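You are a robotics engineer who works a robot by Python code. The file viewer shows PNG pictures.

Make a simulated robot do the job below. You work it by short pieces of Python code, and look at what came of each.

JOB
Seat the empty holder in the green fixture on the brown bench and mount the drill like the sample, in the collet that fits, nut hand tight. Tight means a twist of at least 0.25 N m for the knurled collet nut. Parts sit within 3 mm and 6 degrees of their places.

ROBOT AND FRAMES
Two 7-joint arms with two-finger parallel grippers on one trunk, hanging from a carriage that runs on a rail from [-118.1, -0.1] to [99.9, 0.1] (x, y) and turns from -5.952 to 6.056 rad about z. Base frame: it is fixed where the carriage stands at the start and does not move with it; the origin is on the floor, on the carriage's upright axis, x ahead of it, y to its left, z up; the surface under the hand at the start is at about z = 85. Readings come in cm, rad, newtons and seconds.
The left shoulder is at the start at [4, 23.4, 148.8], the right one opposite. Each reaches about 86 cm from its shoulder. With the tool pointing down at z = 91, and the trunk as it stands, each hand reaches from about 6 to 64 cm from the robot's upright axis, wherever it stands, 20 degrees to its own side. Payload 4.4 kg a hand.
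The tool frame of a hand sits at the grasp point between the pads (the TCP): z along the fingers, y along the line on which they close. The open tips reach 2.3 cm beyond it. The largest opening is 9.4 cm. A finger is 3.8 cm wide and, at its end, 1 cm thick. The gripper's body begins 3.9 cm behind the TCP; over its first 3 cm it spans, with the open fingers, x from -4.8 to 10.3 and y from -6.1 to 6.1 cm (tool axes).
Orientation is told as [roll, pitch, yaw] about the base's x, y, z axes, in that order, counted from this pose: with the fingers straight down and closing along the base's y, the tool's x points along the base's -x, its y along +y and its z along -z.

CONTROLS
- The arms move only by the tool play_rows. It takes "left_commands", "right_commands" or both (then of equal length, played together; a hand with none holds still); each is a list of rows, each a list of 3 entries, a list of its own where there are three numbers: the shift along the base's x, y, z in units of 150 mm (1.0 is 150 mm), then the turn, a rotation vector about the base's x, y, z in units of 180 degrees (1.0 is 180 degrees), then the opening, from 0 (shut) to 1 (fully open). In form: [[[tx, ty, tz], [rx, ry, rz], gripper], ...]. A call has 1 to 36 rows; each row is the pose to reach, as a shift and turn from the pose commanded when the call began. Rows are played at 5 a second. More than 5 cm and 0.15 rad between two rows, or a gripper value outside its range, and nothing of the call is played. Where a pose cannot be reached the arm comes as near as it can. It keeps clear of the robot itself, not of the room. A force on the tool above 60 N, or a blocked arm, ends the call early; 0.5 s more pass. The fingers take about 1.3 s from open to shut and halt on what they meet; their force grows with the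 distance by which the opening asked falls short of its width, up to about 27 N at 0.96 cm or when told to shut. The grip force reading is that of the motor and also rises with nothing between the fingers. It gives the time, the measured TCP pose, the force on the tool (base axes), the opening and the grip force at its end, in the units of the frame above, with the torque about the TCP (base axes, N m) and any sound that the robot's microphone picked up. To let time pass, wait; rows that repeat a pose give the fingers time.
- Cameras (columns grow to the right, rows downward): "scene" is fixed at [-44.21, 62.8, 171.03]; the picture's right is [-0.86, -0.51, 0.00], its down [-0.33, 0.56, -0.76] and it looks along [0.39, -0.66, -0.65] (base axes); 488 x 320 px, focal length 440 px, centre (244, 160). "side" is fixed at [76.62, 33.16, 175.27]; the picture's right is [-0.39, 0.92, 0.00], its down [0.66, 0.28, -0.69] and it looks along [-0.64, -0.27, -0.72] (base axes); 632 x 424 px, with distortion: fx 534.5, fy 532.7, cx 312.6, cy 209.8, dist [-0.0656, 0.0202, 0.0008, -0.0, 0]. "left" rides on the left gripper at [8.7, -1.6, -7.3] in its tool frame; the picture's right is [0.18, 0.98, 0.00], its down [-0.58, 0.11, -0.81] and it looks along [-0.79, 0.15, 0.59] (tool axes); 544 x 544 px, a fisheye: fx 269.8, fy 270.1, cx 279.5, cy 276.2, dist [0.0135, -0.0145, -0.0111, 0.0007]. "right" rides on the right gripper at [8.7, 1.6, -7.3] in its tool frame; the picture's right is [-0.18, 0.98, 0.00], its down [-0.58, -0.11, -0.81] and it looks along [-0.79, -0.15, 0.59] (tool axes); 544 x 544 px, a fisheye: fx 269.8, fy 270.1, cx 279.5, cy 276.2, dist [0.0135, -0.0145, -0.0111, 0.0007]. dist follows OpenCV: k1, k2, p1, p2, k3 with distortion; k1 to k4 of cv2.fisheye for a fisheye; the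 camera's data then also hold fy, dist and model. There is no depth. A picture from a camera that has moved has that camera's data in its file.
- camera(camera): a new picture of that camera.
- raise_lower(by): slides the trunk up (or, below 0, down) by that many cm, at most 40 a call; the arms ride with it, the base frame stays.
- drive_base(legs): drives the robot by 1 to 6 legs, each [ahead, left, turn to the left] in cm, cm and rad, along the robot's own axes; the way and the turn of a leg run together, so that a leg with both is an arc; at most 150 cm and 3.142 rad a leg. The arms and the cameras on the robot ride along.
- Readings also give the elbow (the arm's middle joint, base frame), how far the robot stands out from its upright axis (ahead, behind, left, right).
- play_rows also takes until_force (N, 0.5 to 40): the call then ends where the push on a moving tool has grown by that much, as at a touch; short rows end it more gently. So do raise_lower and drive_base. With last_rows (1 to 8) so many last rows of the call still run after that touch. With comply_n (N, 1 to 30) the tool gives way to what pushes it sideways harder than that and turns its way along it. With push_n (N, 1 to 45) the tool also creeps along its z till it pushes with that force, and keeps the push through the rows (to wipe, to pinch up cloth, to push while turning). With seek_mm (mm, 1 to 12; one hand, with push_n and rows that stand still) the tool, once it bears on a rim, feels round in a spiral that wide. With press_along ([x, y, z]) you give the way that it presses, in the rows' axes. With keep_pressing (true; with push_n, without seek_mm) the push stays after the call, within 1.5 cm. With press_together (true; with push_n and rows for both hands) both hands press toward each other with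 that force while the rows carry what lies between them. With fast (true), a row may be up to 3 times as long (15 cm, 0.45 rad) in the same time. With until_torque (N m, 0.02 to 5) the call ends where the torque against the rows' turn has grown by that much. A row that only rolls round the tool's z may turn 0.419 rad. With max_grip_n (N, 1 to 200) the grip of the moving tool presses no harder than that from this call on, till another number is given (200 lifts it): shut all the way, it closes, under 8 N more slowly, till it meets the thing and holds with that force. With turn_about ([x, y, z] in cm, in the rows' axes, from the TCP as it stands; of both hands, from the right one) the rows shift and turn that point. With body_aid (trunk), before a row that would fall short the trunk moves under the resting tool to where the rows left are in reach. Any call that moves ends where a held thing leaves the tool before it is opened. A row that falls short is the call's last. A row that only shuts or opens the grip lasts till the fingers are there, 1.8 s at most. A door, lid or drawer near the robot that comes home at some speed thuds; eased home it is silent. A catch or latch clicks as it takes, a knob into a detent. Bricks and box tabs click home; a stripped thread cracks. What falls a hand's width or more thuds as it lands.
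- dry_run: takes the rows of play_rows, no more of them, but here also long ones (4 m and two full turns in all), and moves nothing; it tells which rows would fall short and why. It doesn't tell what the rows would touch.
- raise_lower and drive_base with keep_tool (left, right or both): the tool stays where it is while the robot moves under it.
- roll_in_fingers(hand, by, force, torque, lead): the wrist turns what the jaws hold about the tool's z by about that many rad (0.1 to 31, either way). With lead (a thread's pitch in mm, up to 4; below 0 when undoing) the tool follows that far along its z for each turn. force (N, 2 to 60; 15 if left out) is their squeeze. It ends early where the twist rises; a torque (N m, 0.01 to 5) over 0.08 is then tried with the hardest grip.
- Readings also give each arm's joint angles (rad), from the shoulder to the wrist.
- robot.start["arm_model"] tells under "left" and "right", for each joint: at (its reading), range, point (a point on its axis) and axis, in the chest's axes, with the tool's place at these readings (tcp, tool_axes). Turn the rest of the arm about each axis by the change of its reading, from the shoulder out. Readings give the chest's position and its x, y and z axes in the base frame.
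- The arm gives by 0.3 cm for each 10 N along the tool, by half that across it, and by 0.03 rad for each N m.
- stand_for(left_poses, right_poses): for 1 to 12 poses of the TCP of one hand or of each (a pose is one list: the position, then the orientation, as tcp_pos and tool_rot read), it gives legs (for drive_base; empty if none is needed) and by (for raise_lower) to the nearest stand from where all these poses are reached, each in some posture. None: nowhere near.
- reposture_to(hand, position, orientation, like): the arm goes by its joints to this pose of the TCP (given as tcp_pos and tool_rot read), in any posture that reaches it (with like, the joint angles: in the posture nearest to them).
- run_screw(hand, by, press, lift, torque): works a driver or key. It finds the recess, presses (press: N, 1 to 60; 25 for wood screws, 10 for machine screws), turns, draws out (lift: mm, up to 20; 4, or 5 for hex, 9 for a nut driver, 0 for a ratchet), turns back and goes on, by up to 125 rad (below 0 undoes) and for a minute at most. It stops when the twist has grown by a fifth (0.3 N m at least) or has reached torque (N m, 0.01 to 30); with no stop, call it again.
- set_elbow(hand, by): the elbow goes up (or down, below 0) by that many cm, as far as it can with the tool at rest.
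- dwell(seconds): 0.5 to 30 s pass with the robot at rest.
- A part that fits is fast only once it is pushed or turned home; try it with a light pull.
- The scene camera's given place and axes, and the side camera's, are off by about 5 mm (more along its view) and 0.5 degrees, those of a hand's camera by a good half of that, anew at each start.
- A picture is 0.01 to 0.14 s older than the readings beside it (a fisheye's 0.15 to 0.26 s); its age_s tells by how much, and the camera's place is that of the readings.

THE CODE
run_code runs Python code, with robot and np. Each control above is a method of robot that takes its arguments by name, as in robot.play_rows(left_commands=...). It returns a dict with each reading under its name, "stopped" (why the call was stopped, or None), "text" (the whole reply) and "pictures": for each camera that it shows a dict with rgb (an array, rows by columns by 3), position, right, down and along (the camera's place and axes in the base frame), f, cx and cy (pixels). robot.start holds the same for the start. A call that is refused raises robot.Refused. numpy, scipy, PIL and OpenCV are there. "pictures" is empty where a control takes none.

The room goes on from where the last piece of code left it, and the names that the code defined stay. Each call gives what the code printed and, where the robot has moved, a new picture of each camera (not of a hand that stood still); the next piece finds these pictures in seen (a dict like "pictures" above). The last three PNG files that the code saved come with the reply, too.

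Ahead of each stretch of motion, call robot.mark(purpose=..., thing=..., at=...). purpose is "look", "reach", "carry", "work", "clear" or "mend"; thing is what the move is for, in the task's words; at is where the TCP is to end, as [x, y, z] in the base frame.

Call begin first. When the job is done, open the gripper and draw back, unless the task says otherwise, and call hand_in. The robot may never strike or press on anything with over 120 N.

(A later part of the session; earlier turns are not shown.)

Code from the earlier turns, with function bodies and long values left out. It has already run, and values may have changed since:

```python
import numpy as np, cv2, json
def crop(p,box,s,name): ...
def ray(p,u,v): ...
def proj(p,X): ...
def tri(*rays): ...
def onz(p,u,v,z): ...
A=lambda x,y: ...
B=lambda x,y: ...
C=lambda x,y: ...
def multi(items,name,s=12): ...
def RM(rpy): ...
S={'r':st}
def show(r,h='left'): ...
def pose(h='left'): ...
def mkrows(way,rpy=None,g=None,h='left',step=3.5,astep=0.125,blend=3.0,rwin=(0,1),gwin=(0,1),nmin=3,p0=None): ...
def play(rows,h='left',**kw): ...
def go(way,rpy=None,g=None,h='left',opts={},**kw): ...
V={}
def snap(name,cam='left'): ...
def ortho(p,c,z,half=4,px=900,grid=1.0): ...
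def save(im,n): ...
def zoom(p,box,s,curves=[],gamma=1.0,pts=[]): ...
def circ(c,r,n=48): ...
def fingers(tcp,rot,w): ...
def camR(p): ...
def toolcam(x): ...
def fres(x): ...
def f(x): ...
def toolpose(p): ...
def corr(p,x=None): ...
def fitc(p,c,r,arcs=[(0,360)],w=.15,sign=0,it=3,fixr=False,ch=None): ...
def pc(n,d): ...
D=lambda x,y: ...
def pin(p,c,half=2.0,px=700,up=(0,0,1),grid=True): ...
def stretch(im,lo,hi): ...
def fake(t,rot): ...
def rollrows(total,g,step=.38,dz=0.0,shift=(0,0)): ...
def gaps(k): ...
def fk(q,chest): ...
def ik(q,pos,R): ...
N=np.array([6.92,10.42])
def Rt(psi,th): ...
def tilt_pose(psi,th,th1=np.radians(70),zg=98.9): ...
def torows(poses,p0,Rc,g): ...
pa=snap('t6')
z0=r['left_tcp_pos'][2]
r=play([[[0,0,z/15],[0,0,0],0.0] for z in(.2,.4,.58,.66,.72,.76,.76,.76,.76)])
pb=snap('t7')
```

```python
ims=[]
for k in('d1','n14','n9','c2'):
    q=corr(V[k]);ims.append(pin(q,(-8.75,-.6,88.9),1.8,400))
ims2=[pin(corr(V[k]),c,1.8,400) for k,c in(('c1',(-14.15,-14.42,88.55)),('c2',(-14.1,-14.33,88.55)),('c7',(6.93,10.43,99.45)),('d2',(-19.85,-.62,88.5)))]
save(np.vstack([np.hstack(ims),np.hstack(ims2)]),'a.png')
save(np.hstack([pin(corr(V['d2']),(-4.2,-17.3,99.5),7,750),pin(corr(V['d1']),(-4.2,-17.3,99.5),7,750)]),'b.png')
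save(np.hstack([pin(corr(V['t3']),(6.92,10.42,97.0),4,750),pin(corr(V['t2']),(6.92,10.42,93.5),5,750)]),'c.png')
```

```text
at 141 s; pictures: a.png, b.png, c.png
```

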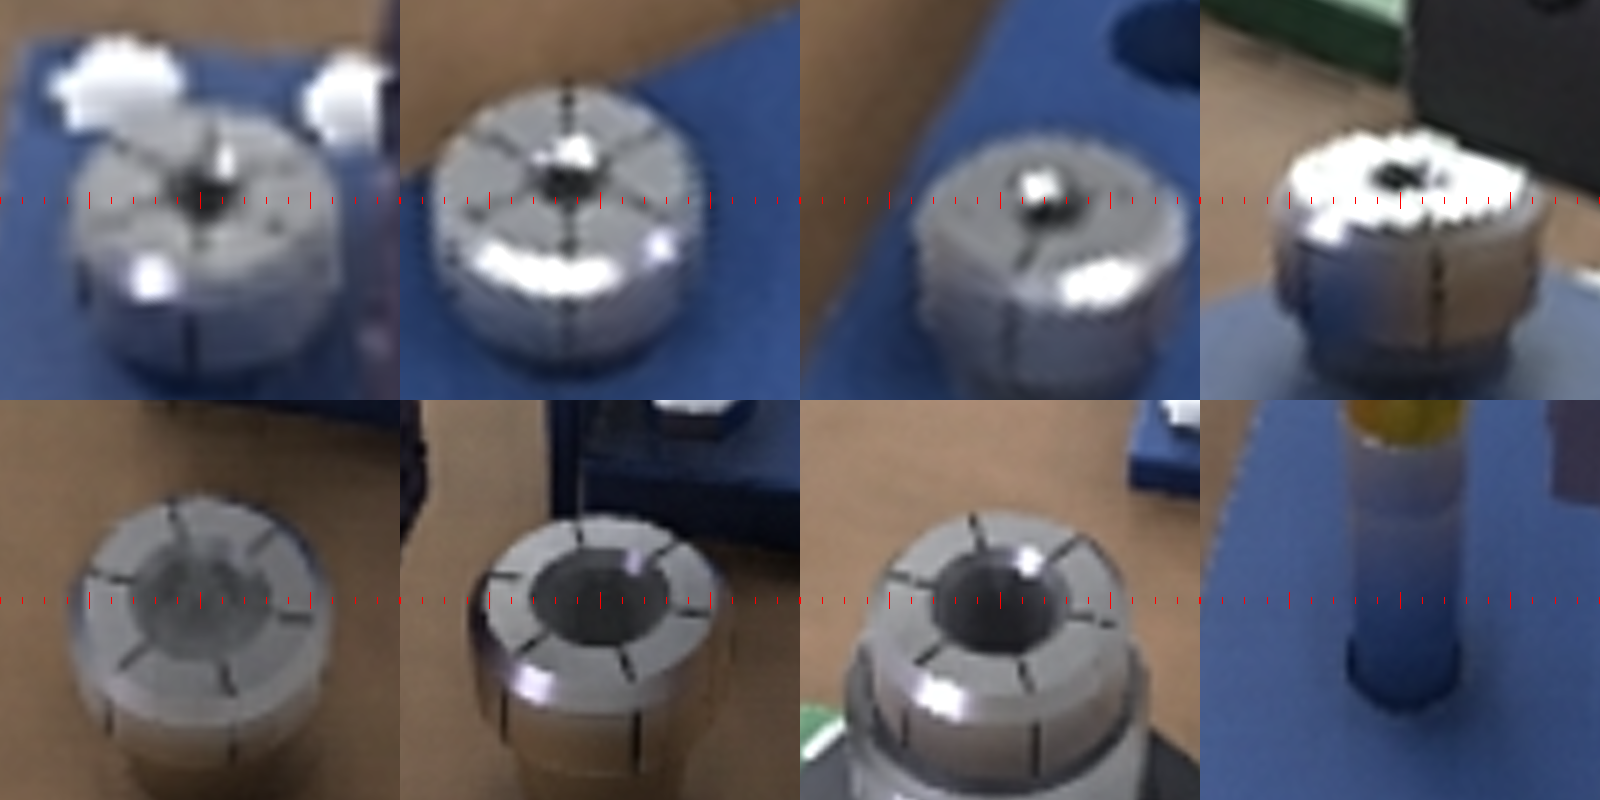

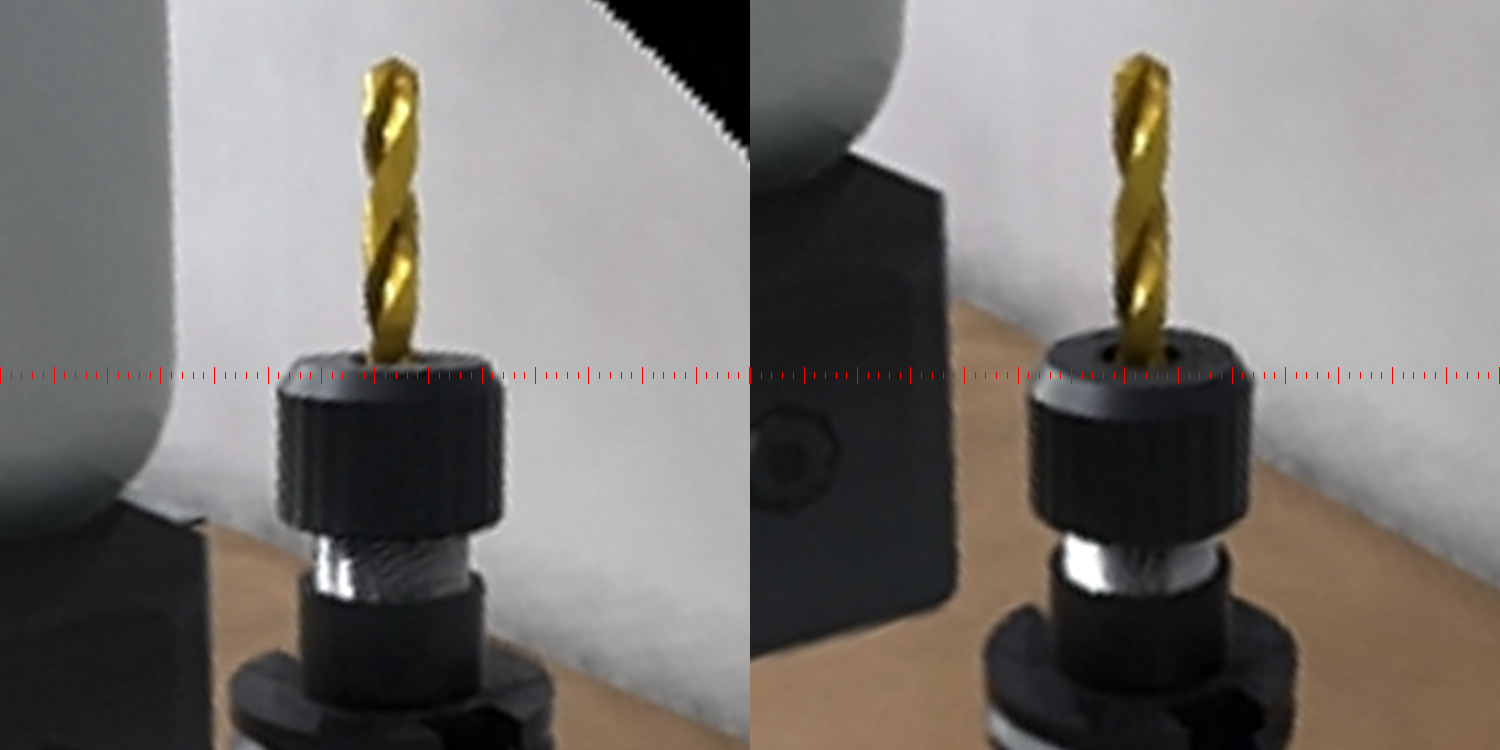

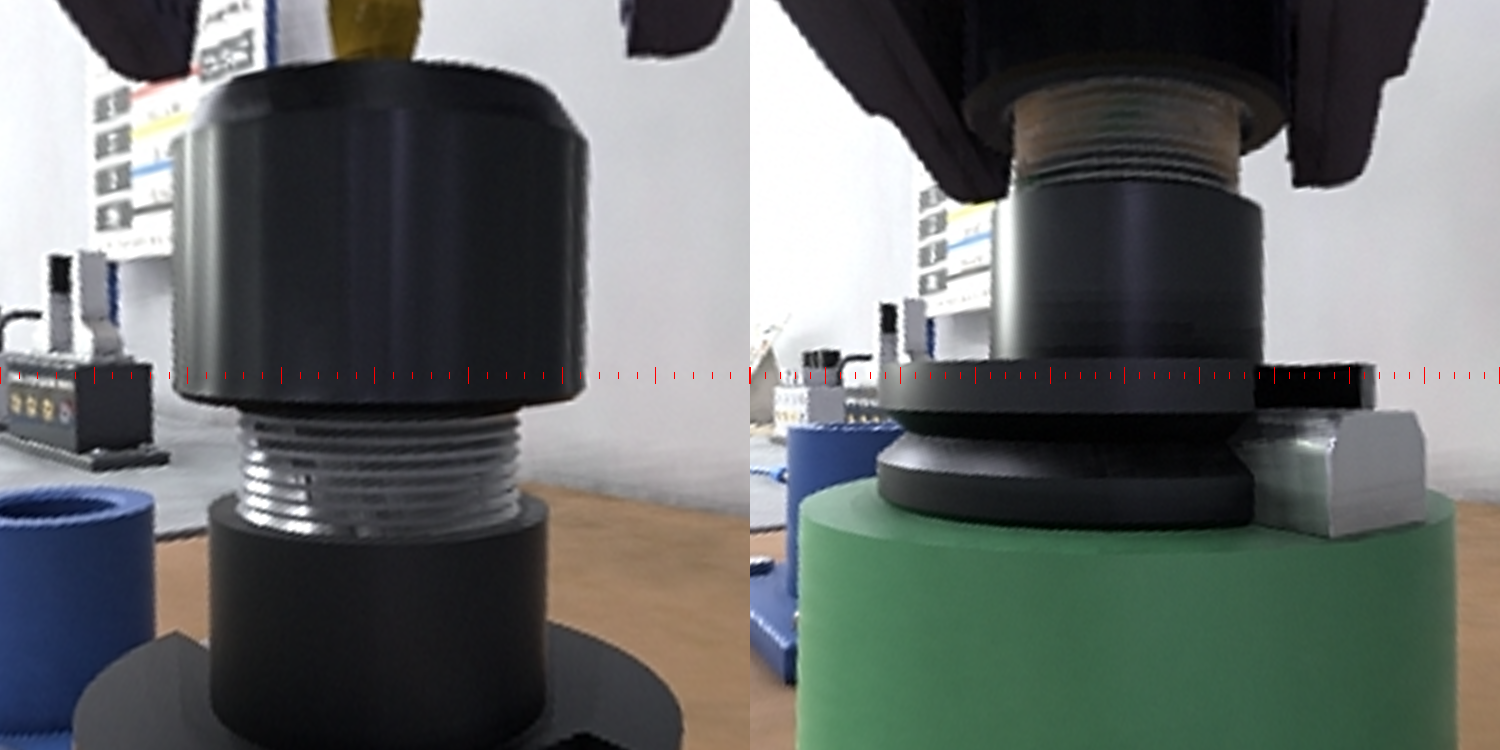

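```python
robot.mark(purpose='mend',thing='collet nut',at=[6.92,10.5,98.8])
rows=[[[0,0,-.12/15],[0,0,0],0.0],[[0,0,-.22/15],[0,0,0],0.0],[[0,0,-.22/15],[0,0,0],0.58]]+[[[0,0,-z/15],[0,0,0],0.58] for z in(.6,1.5,2.6,3.6,4.3,4.52,4.52)]
r=play(rows)
p=snap('t8');q=corr(p);t,R=toolpose(p);print(t)
r=play([[[0,0,0],[0,0,0],0.0]]*3)
if 4.0<r['left_width']<4.4 and np.linalg.norm(r['left_wrist_force'])<8:
    ang=np.cumsum([.02,.03,.04,.06,.09]+[.12]*11+[.08,.04,.02]);print(ang[-1])
    r=play([[[0,0,a*.15/6.28/15],[0,0,a/np.pi],0.0] for a in ang]+[[[0,0,ang[-1]*.15/6.28/15],[0,0,ang[-1]/np.pi],0.0]])
    p=snap('t9');save(np.hstack([pin(corr(V['t8']),(6.92,10.42,95.5),5.5,750),pin(corr(p),(6.92,10.42,95.5),5.5,750)]),'a.png')
```

```text
t 144.1 stop None | left pos [6.95, 10.63, 98.77] rot [0.011, -1.229, -0.898] F [-0.9, 0.7, 0.3] M [-0.04, -0.02, 0.0] w 5.42 g 0.0
   q [0.932, 0.607, -2.026, 1.485, -1.45, -0.539, 2.58] elbow [-11.39, 42.77, 128.46] chest [-40.33, -0.08, 148.71]
    ["left joints allow a turn about the tool's z of: [5.585, -0.349]"]
[ 6.87064112 10.48970965 98.74352903]
t 145.5 stop None | left pos [6.93, 10.61, 98.78] rot [0.011, -1.229, -0.898] F [0.1, 0.0, 0.2] M [-0.19, -0.03, -0.13] w 4.26 g 26.9
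   q [0.93, 0.607, -2.025, 1.487, -1.449, -0.538, 2.578] elbow [-11.39, 42.77, 128.46] chest [-40.33, -0.07, 148.71]
    ["left joints allow a turn about the tool's z of: [5.585, -0.349]"]
1.7000000000000006
t 149.6 stop None | left pos [6.87, 10.53, 98.77] rot [0.004, -1.221, 0.805] F [1.1, -1.4, 0.6] M [-0.11, 0.23, -0.04] w 4.14 g 24.3
   q [0.564, 0.166, -1.456, 1.26, -0.464, -1.836, 2.049] elbow [-16.26, 26.57, 117.44] chest [-40.36, -0.07, 148.94]
    ["left joints allow a turn about the tool's z of: [5.76, -1.222]"]
at 150 s; pictures: scene, left, side, a.png
```

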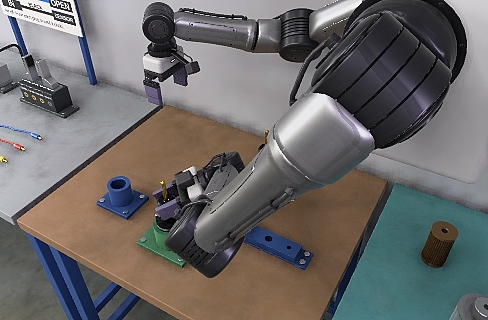

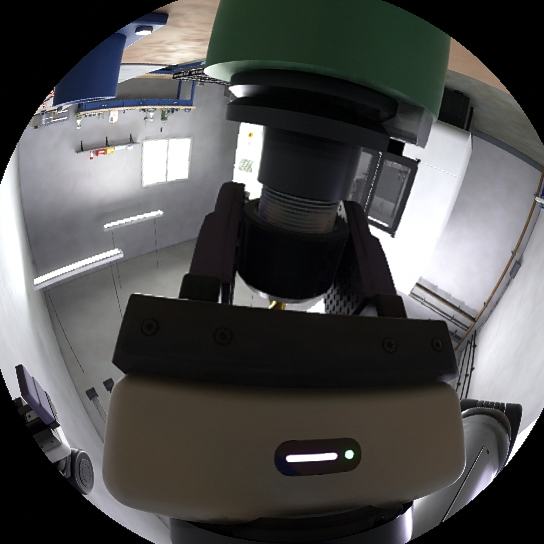

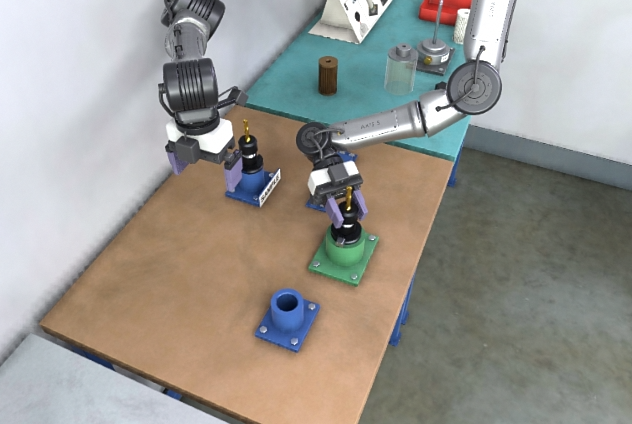

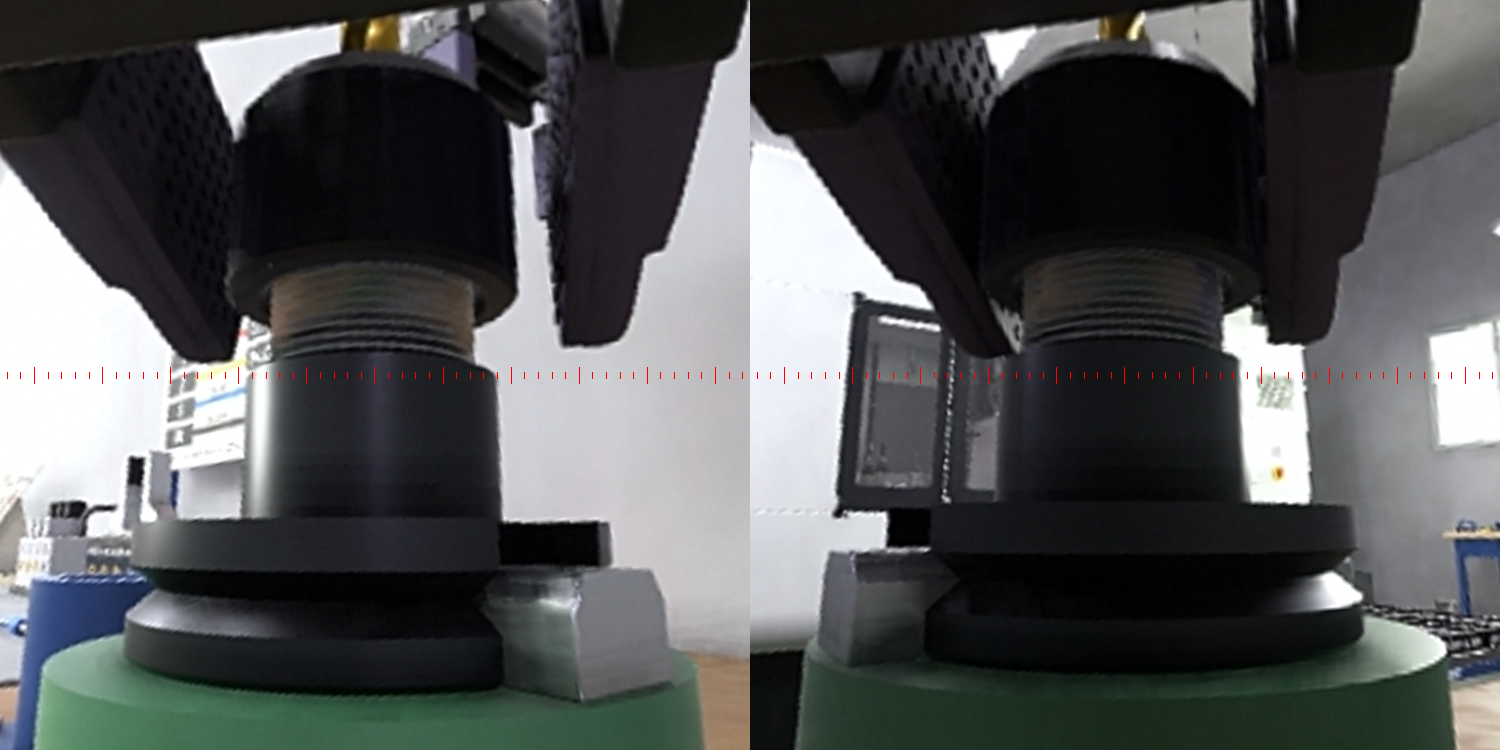

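```python
robot.mark(purpose='mend',thing='drill',at=[6.9,10.5,103.2])
rows=[[[0,0,0],[0,0,0],0.53]]+[[[0,0,z/15],[0,0,0],0.53] for z in(.4,1.3,2.4,3.4,4.1,4.4,4.4)]
r=play(rows)
p=snap('u1');q=corr(p);t,R=toolpose(p);print(t)
a1=pin(q,(t[0],t[1],101.0),6.0,750)
r=play([[[0,0,0],[0,0,0],0.0]]*3)
zg=r['left_tcp_pos'][2]
if np.linalg.norm(r['left_wrist_force'])<6:
    r=play([[[0,0,z/15],[0,0,0],0.0] for z in(.2,.6,1.1,1.6,2.1,2.6,3.1,3.6,4.1,4.6,5.1,5.6,6.0,6.3,6.3)],until_force=5)
    p=snap('u2');q=corr(p);t,R=toolpose(p);print(t)
    save(np.hstack([a1,pin(q,(6.92,10.42,101.0),4.0,750)]),'a.png')
```

```text
t 151.6 stop None | left pos [6.85, 10.37, 103.21] rot [0.005, -1.222, 0.813] F [-0.6, -0.5, 0.9] M [0.03, -0.01, 0.02] w 4.96 g 0.1
   q [0.602, 0.211, -1.447, 1.422, -0.449, -1.944, 1.972] elbow [-14.98, 28.43, 118.63] chest [-40.37, -0.07, 148.82]
    ["left joints allow a turn about the tool's z of: [5.76, -1.396]"]
[  6.79624466  10.3210177  103.24973183]
t 153.2 stop None | left pos [6.88, 10.37, 103.22] rot [0.005, -1.224, 0.813] F [0.4, -0.9, -0.3] M [0.02, 0.01, 0.0] w 0.92 g 27.7
   q [0.602, 0.211, -1.447, 1.422, -0.449, -1.943, 1.972] elbow [-14.98, 28.43, 118.63] chest [-40.37, -0.07, 148.82]
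    ["left joints allow a turn about the tool's z of: [5.76, -1.396]"]
t 156.5 stop None | left pos [6.88, 10.5, 109.51] rot [-0.005, -1.228, 0.813] F [0.4, 0.4, -0.4] M [0.01, 0.0, -0.01] w 0.92 g 26.7
   q [0.454, 0.202, -1.154, 1.62, -0.73, -1.93, 1.644] elbow [-19.24, 28.12, 115.84] chest [-40.37, -0.07, 148.82]
    ["left joints allow a turn about the tool's z of: [4.712, -1.571]"]
[  6.83280869  10.44495014 109.48876019]
at 157 s; pictures: scene, left, side, a.png
```

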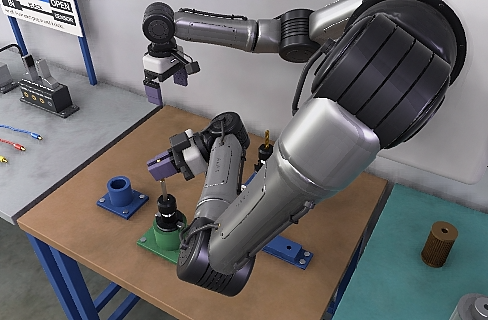

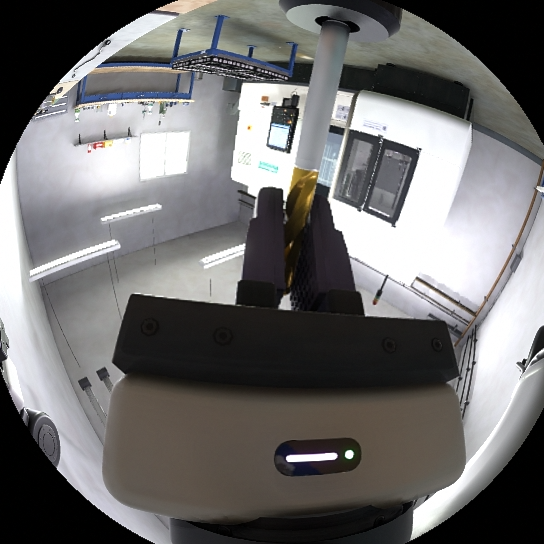

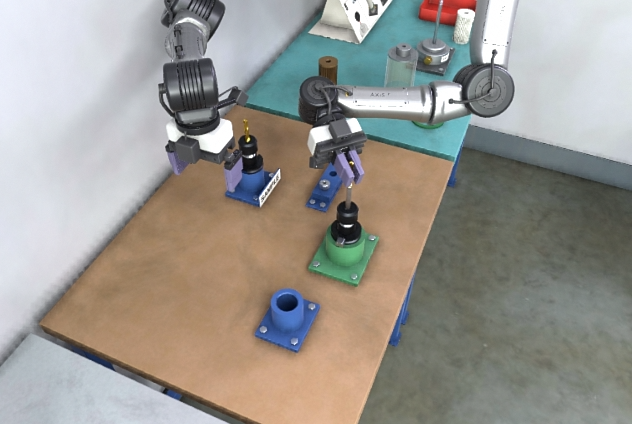

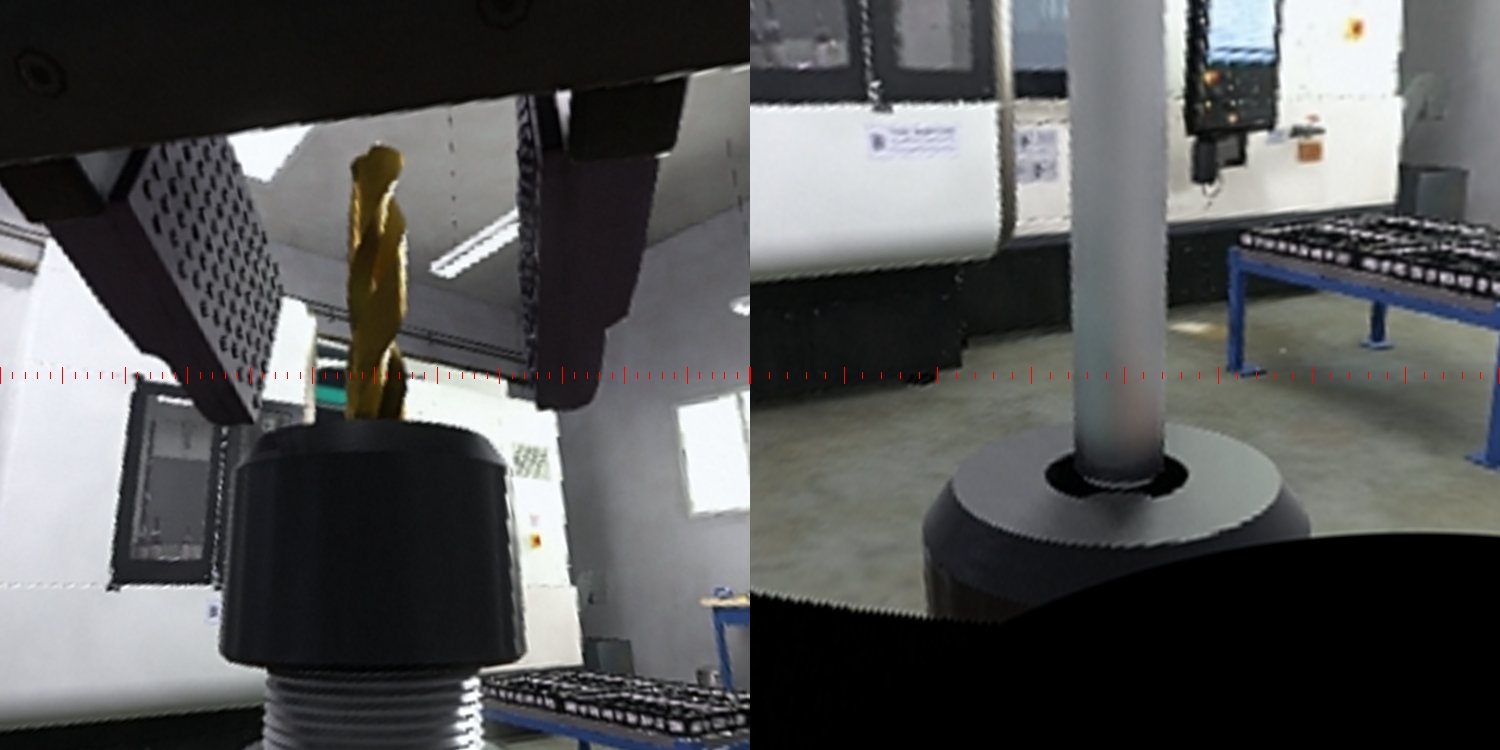

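```python
zs=[.2,.45,.7,1.0,1.4,1.9,2.4,2.9,3.4,3.9,4.4,4.9,5.4,5.8,6.1]
r=play([[[0,0,-z/15],[0,0,0],0.0] for z in zs],until_force=6)
if r['stopped'] is None:
    r=play([[[0,0,-z/15],[0,0,0],0.0] for z in(.15,.3,.45,.6,.75,.9,.9,.9)],until_force=28)
    p=snap('u3');print(toolpose(p)[0]);save(zoom(p,(220,0,400,320),3),'a.png')
```

```text
t 159.8 stop None | left pos [6.9, 10.47, 103.43] rot [0.006, -1.223, 0.805] F [-1.4, -1.1, 0.1] M [-0.07, 0.08, -0.03] w 0.92 g 26.8
   q [0.276, 0.086, -0.937, 1.433, -0.944, -1.684, 1.651] elbow [-24.66, 24.3, 113.11] chest [-40.39, -0.09, 148.82]
    ["left joints allow a turn about the tool's z of: [5.76, -1.396]"]
t 161.6 stop None | left pos [6.84, 10.39, 103.23] rot [0.012, -1.227, 0.799] F [-3.6, 0.4, 19.8] M [0.07, 0.33, 0.02] w 0.92 g 27.1
   q [0.274, 0.08, -0.937, 1.421, -0.951, -1.681, 1.656] elbow [-24.57, 24.35, 113.27] chest [-40.34, -0.05, 148.83]
    ["left joints allow a turn about the tool's z of: [5.76, -1.396]"]
[  6.86857065  10.33193457 103.24513554]
at 162 s; pictures: scene, left, side, a.png
```

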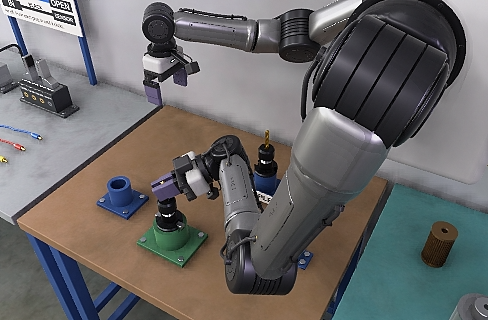

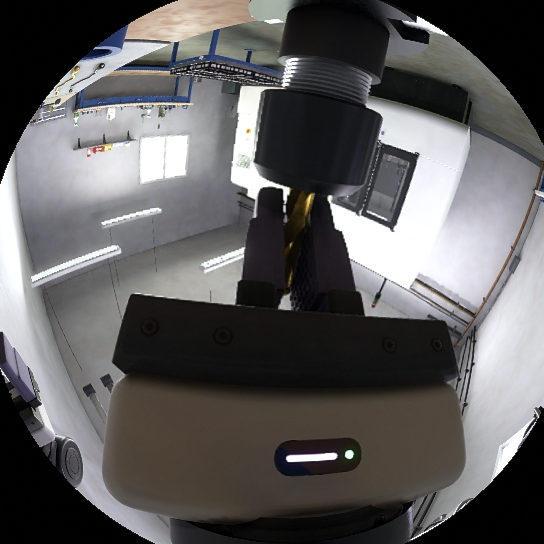

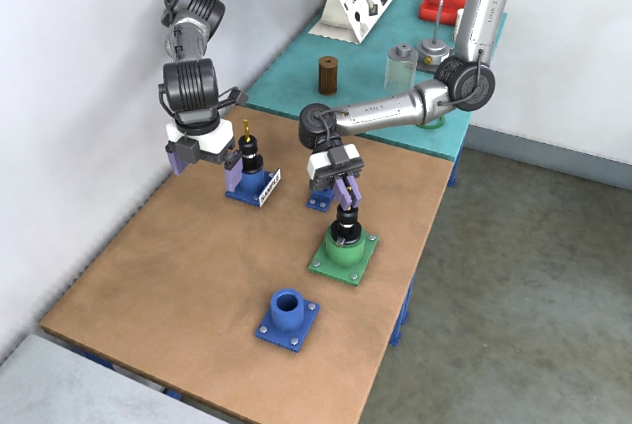

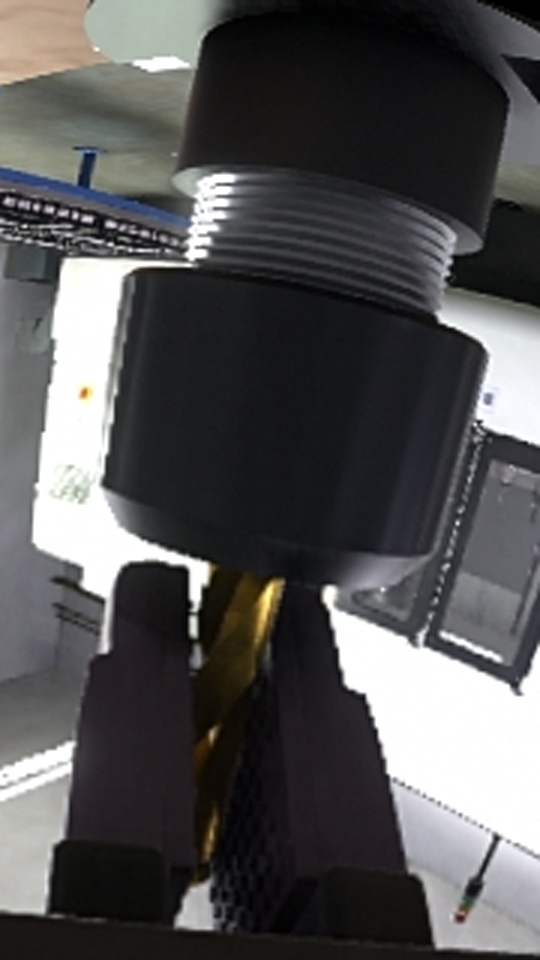

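```python
test=[[[0,0,-z/15],[0,0,0],0.55] for z in(0,1,2,3,3.7)]+[[[0,0,-3.7/15],[0,0,-a/np.pi],0.55] for a in np.arange(.1,1.91,.1)]
print(robot.dry_run(left_commands=test)['text'])
ch=np.array(S['r']['chest position']);q=np.array(S['r']['left_joint angles'])
for a in np.arange(.8,-1.11,-.1):
    q,e=ik(q,np.r_[N,98.8],Rt(a,np.radians(70)))
    if round(a*10)%3==0 or a<-.8:print(round(a,1),q.round(2),round(e,2),fk(q,ch)[2][3].round(0))
```

```text
every row is in reach
0.6 [ 0.26  0.15 -1.    1.37 -0.93 -1.47  1.72] 0.0 [-25.  26. 113.]
0.3 [ 0.26  0.29 -1.09  1.49 -0.89 -1.25  1.68] 0.0 [-26.  32. 114.]
0.0 [ 0.29  0.43 -1.17  1.57 -0.87 -1.    1.66] 0.0 [-25.  36. 115.]
-0.3 [ 0.35  0.54 -1.24  1.59 -0.88 -0.71  1.69] 0.0 [-24.  40. 118.]
-0.6 [ 0.41  0.61 -1.27  1.56 -1.02 -0.38  1.79] 0.0 [-23.  42. 119.]
-0.9 [ 0.26  0.56 -0.92  1.49 -1.17  0.16  1.68] 0.0 [-26.  41. 117.]
-1.0 [ 0.26  0.54 -0.88  1.45 -1.14  0.31  1.6 ] 0.0 [-26.  41. 117.]
-1.1 [ 0.28  0.54 -0.86  1.41 -1.1   0.44  1.54] 0.0 [-25.  40. 117.]
at 162 s; pictures: scene, side
```

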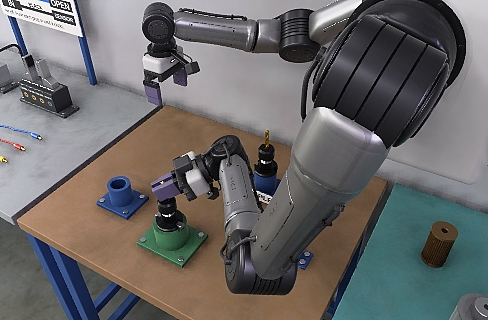

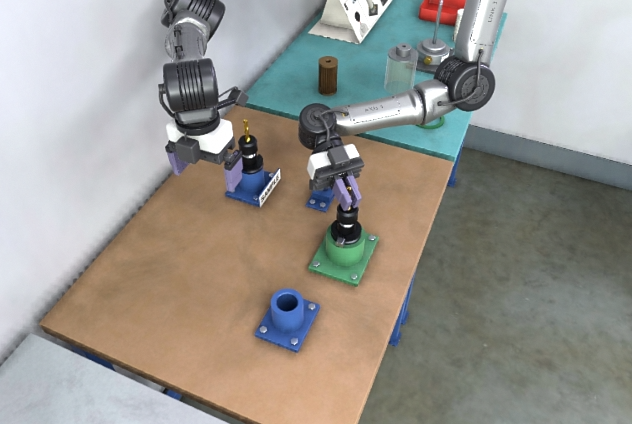

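```python
robot.mark(purpose='mend',thing='collet nut',at=[6.9,10.45,98.8])
rows=[[[0,0,.35/15],[0,0,0],0.0],[[0,0,.62/15],[0,0,0],0.0],[[0,0,.62/15],[0,0,0],0.58]]+[[[0,0,-z/15],[0,0,0],0.58] for z in(-.3,.6,1.7,2.7,3.4,3.68,3.68)]
r=play(rows)
r=robot.set_elbow(hand='left',by=117.5-r['left_elbow'][2]);show(r)
p=snap('u4');q=corr(p);t,R=toolpose(p);print(t)
save(pin(q,(t[0],t[1],97.5),6.0,900),'a.png')
```

```text
t 164.5 stop None | left pos [6.74, 10.58, 98.86] rot [0.009, -1.23, 0.802] F [0.0, 0.2, 0.1] M [0.04, 0.02, 0.01] w 5.42 g 0.1
   q [0.269, 0.051, -0.935, 1.265, -0.967, -1.607, 1.772] elbow [-24.52, 23.07, 113.21] chest [-40.37, -0.07, 148.83]
    ["left joints allow a turn about the tool's z of: [5.76, -1.222]"]
t 165.9 stop None | left pos [6.72, 10.61, 98.85] rot [0.01, -1.229, 0.802] F [-0.9, 1.6, 0.3] M [-0.05, -0.01, 0.01] w 5.42 g 0.0
   q [0.55, 0.166, -1.431, 1.264, -0.494, -1.838, 2.03] elbow [-16.62, 26.55, 117.04] chest [-40.39, -0.07, 148.85]
[ 6.72938848 10.62840253 98.93144575]
at 166 s; pictures: scene, left, side, a.png
```

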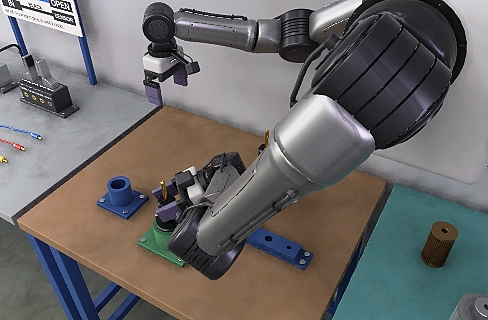

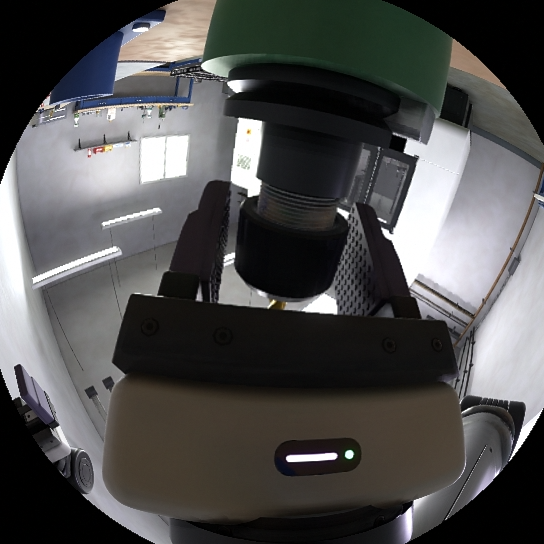

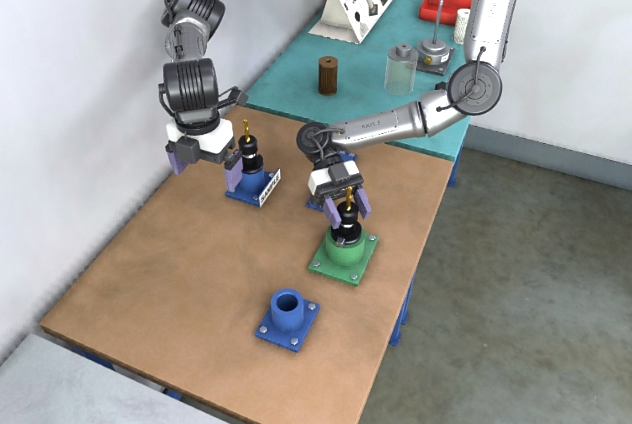

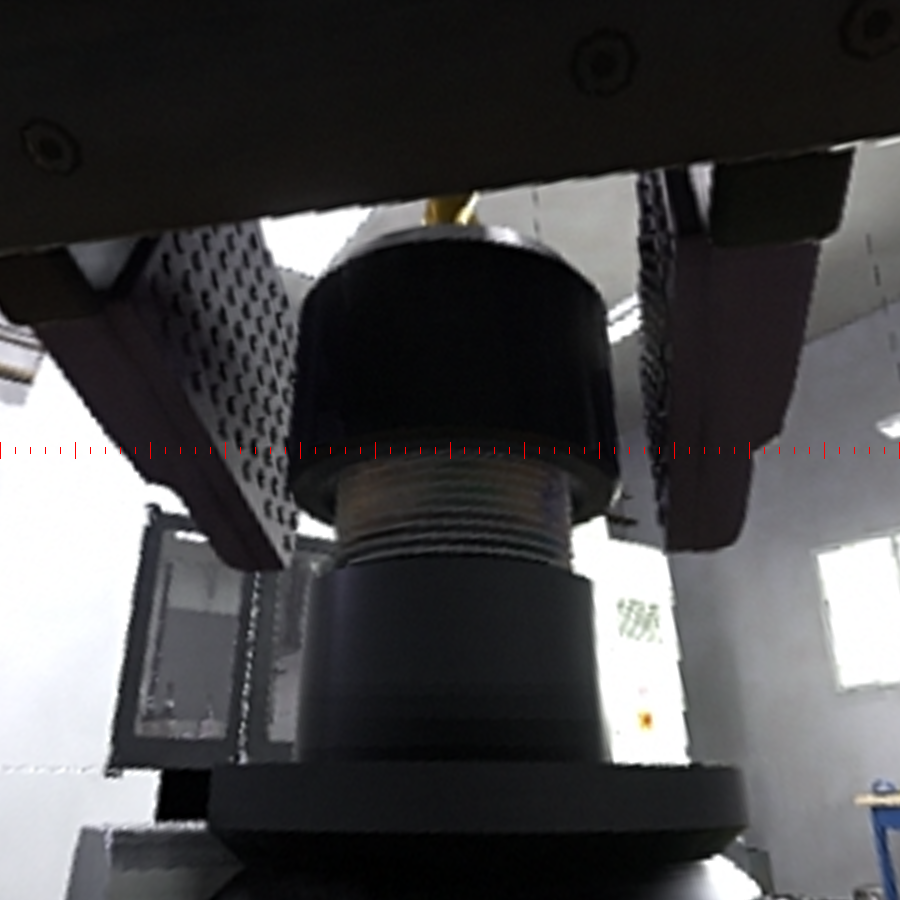

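```python
robot.mark(purpose='work',thing='collet nut',at=[6.85,10.5,98.8])
sh=[0.04/15,-0.05/15,0]
r=play([[sh,[0,0,0],0.52],[sh,[0,0,0],0.0],[sh,[0,0,0],0.0],[sh,[0,0,0],0.0]])
if 4.0<r['left_width']<4.4 and np.linalg.norm(r['left_wrist_force'])<8:
    ang=np.cumsum([.04,.08]+[.11]*10+[.08,.06]+[.04]*14)
    y0=pose()[1][2]
    r=play([[[0,0,-a*.15/6.28/15],[0,0,-a/np.pi],0.0] for a in ang],until_torque=0.6)
    print('turned',y0-pose()[1][2])
    if r['stopped']:
        for a0 in(.035,.015,.015,.015):
            r=play([[[0,0,0],[0,0,-a/np.pi],0.0] for a in(a0/2,a0,a0)])
            if r['stopped'] or r['left_moment'][2]>0.55 or np.linalg.norm(r['left_wrist_force'])>12: break
    p=snap('u5');save(pin(corr(p),(6.92,10.42,95.5),5.5,900),'a.png')
```

```text
t 167.6 stop None | left pos [6.87, 10.47, 98.89] rot [0.008, -1.231, 0.803] F [-0.5, 0.5, -0.3] M [-0.05, 0.06, -0.03] w 4.17 g 26.8
   q [0.548, 0.162, -1.428, 1.258, -0.496, -1.834, 2.03] elbow [-16.76, 26.38, 117.09] chest [-40.37, -0.07, 148.85]
    ["left joints allow a turn about the tool's z of: [5.76, -1.222]"]
t 173.1 stop stopped in row 20 (left hand): the torque grew by the amount asked; the commanded pose is now the measured one | left pos [6.85, 10.48, 98.85] rot [0.004, -1.228, -0.746] F [0.6, 0.7, -0.4] M [-0.16, -0.11, -0.05] w 4.17 g 27.2
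   q [0.836, 0.623, -1.901, 1.525, -1.222, -0.572, 2.33] elbow [-13.62, 43.11, 126.37] chest [-40.37, -0.07, 148.86]
    ["left joints allow a turn about the tool's z of: [5.585, -4.363]", 'stopped in row 20 (left hand): the torque grew by the amount asked; the commanded pose is now the measured one']
turned 1.549
t 173.8 stop None | left pos [6.85, 10.48, 98.85] rot [0.002, -1.229, -0.76] F [-0.8, -2.3, 0.4] M [0.03, -0.12, 0.64] w 4.17 g 27.0
   q [0.838, 0.625, -1.899, 1.522, -1.246, -0.56, 2.349] elbow [-13.15, 43.09, 126.96] chest [-40.39, -0.09, 148.86]
    ["left joints allow a turn about the tool's z of: [5.585, -0.698]"]
at 174 s; pictures: scene, left, side, a.png
```

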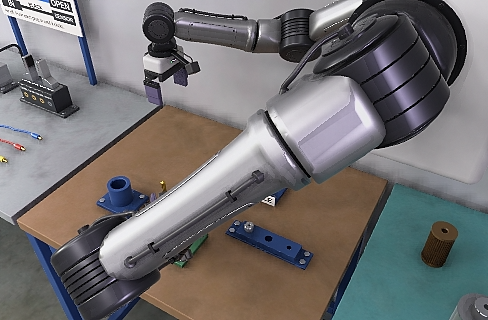

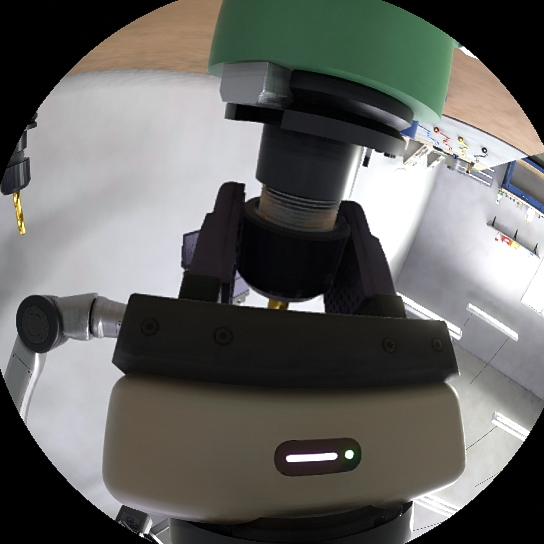

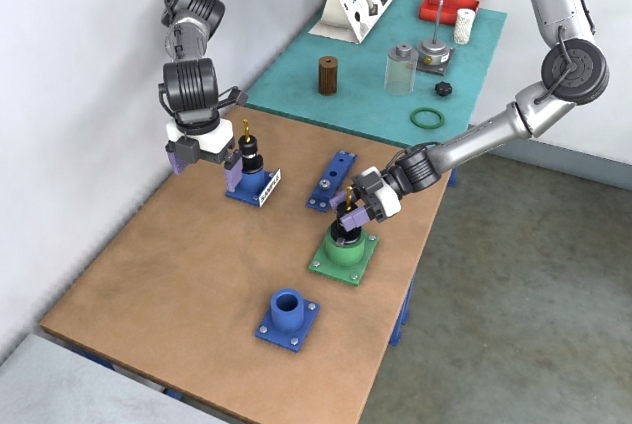

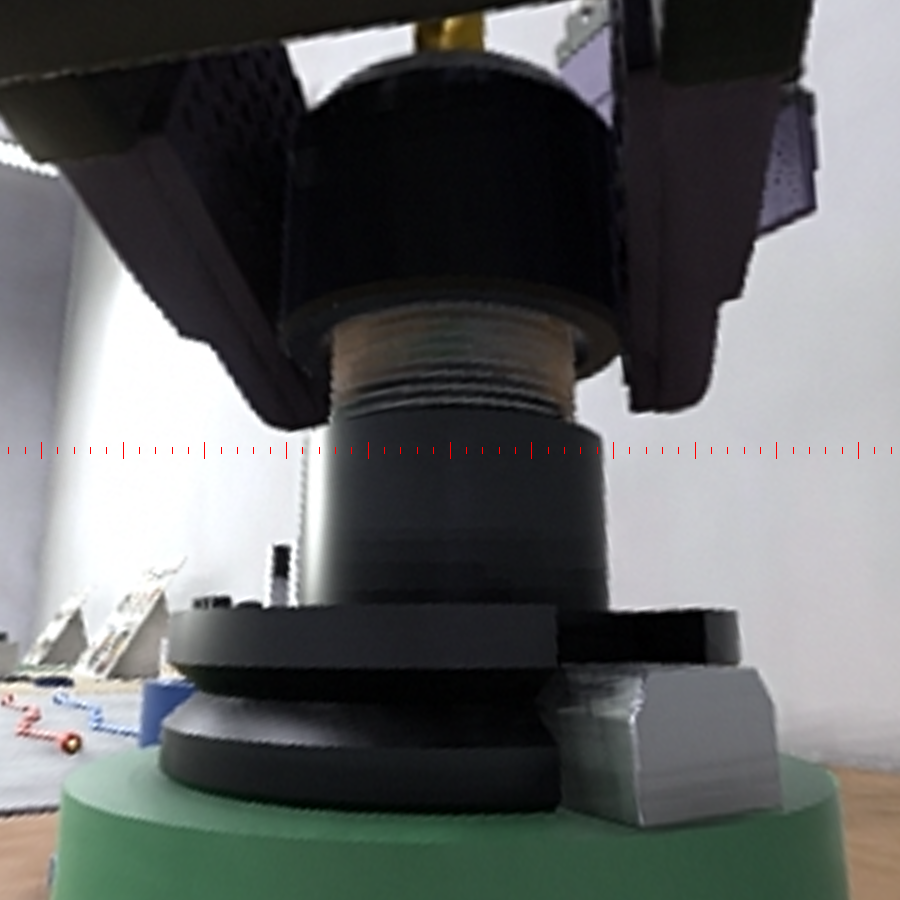

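```python
robot.mark(purpose='work',thing='drill',at=[6.88,10.5,103.25])
back=0.02/np.pi
rows=[[[0,0,0],[0,0,back],0.53],[[0,0,0],[0,0,back],0.53]]+[[[0,0,z/15],[0,0,back],0.53] for z in(.4,1.3,2.4,3.4,4.1,4.4,4.4)]
r=play(rows)
p=snap('u6')
r=play([[[0,0,0],[0,0,0],0.0]]*4);print(r.get('left_mean force'))
pa=snap('u7')
r=play([[[0,0,z/15],[0,0,0],0.0] for z in(.05,.1,.13,.13,.13,.13)]);print(r.get('left_mean force'))
pb=snap('u8')
save(np.hstack([zoom(pa,(240,130,380,230),5),zoom(pb,(240,130,380,230),5)]),'a.png')
```

```text
t 175.8 stop None | left pos [7.0, 10.44, 103.32] rot [0.001, -1.228, -0.757] F [-0.7, 0.1, -0.3] M [0.01, 0.01, -0.04] w 4.93 g 0.1
   q [0.908, 0.684, -1.906, 1.677, -1.068, -0.562, 2.183] elbow [-13.21, 44.78, 129.24] chest [-40.22, -0.18, 148.94]
    ["left joints allow a turn about the tool's z of: [5.411, -4.189]"]
t 177.8 stop None | left pos [6.9, 10.39, 103.22] rot [0.01, -1.229, -0.762] F [0.9, 1.1, -0.5] M [0.06, -0.06, -0.01] w 0.88 g 26.6
   q [0.908, 0.684, -1.906, 1.676, -1.07, -0.562, 2.182] elbow [-13.21, 44.78, 129.24] chest [-40.21, -0.17, 148.94]
    ["left joints allow a turn about the tool's z of: [5.411, -4.189]"]
[0.65, 0.49, 0.04]
t 179.1 stop None | left pos [6.9, 10.41, 103.22] rot [0.006, -1.229, -0.758] F [1.7, 0.1, 0.4] M [0.03, -0.01, -0.04] w 0.88 g 27.1
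   q [0.908, 0.684, -1.904, 1.676, -1.072, -0.56, 2.185] elbow [-13.02, 45.06, 129.11] chest [-40.22, -0.18, 148.94]
    ["left joints allow a turn about the tool's z of: [5.411, -4.189]"]
[0.36, 0.82, 0.22]
at 179 s; pictures: scene, left, side, a.png
```

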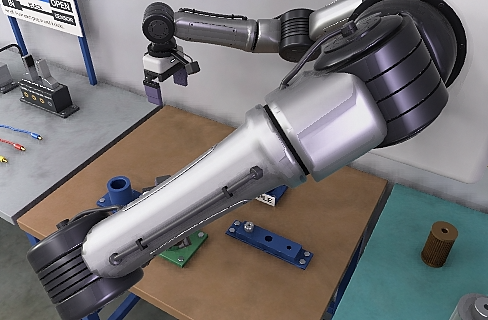

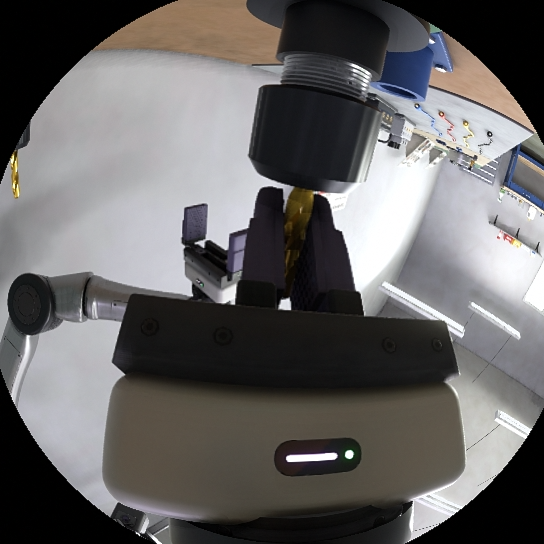

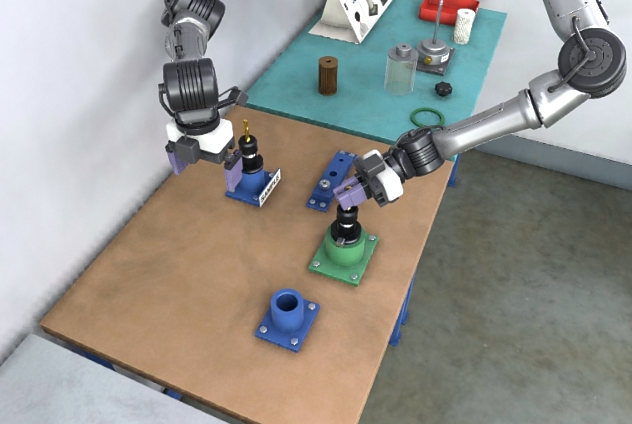

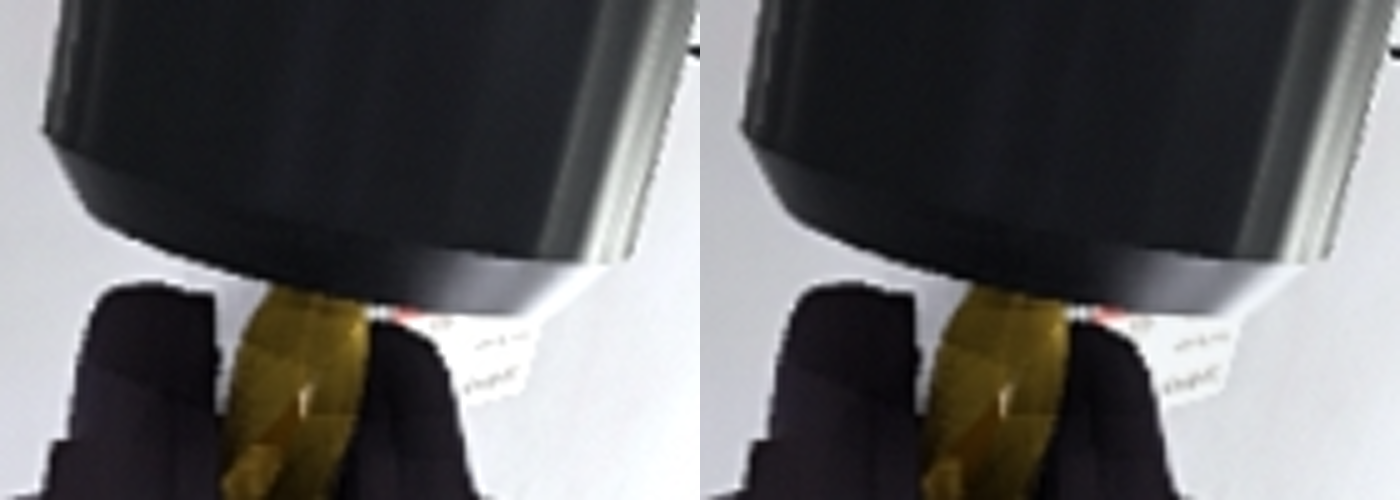

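```python
r=play([[[0,0,z/15],[0,0,0],0.0] for z in(.05,.1,.13,.13,.13,.13)]);print(r.get('left_mean force'))
pb=snap('u9')
save(np.hstack([zoom(pa,(240,130,380,230),5),zoom(pb,(240,130,380,230),5)]),'a.png')
```

```text
t 180.9 stop None | left pos [6.86, 10.6, 103.4] rot [0.002, -1.232, -0.758] F [2.9, -1.4, -0.9] M [-0.06, -0.04, 0.02] w 0.88 g 27.0
   q [0.906, 0.688, -1.902, 1.679, -1.073, -0.56, 2.185] elbow [-13.27, 45.06, 128.94] chest [-40.2, -0.19, 148.94]
    ["left joints allow a turn about the tool's z of: [5.411, -4.189]"]
[1.15, -0.6, -0.16]
at 181 s; pictures: scene, side, a.png
```

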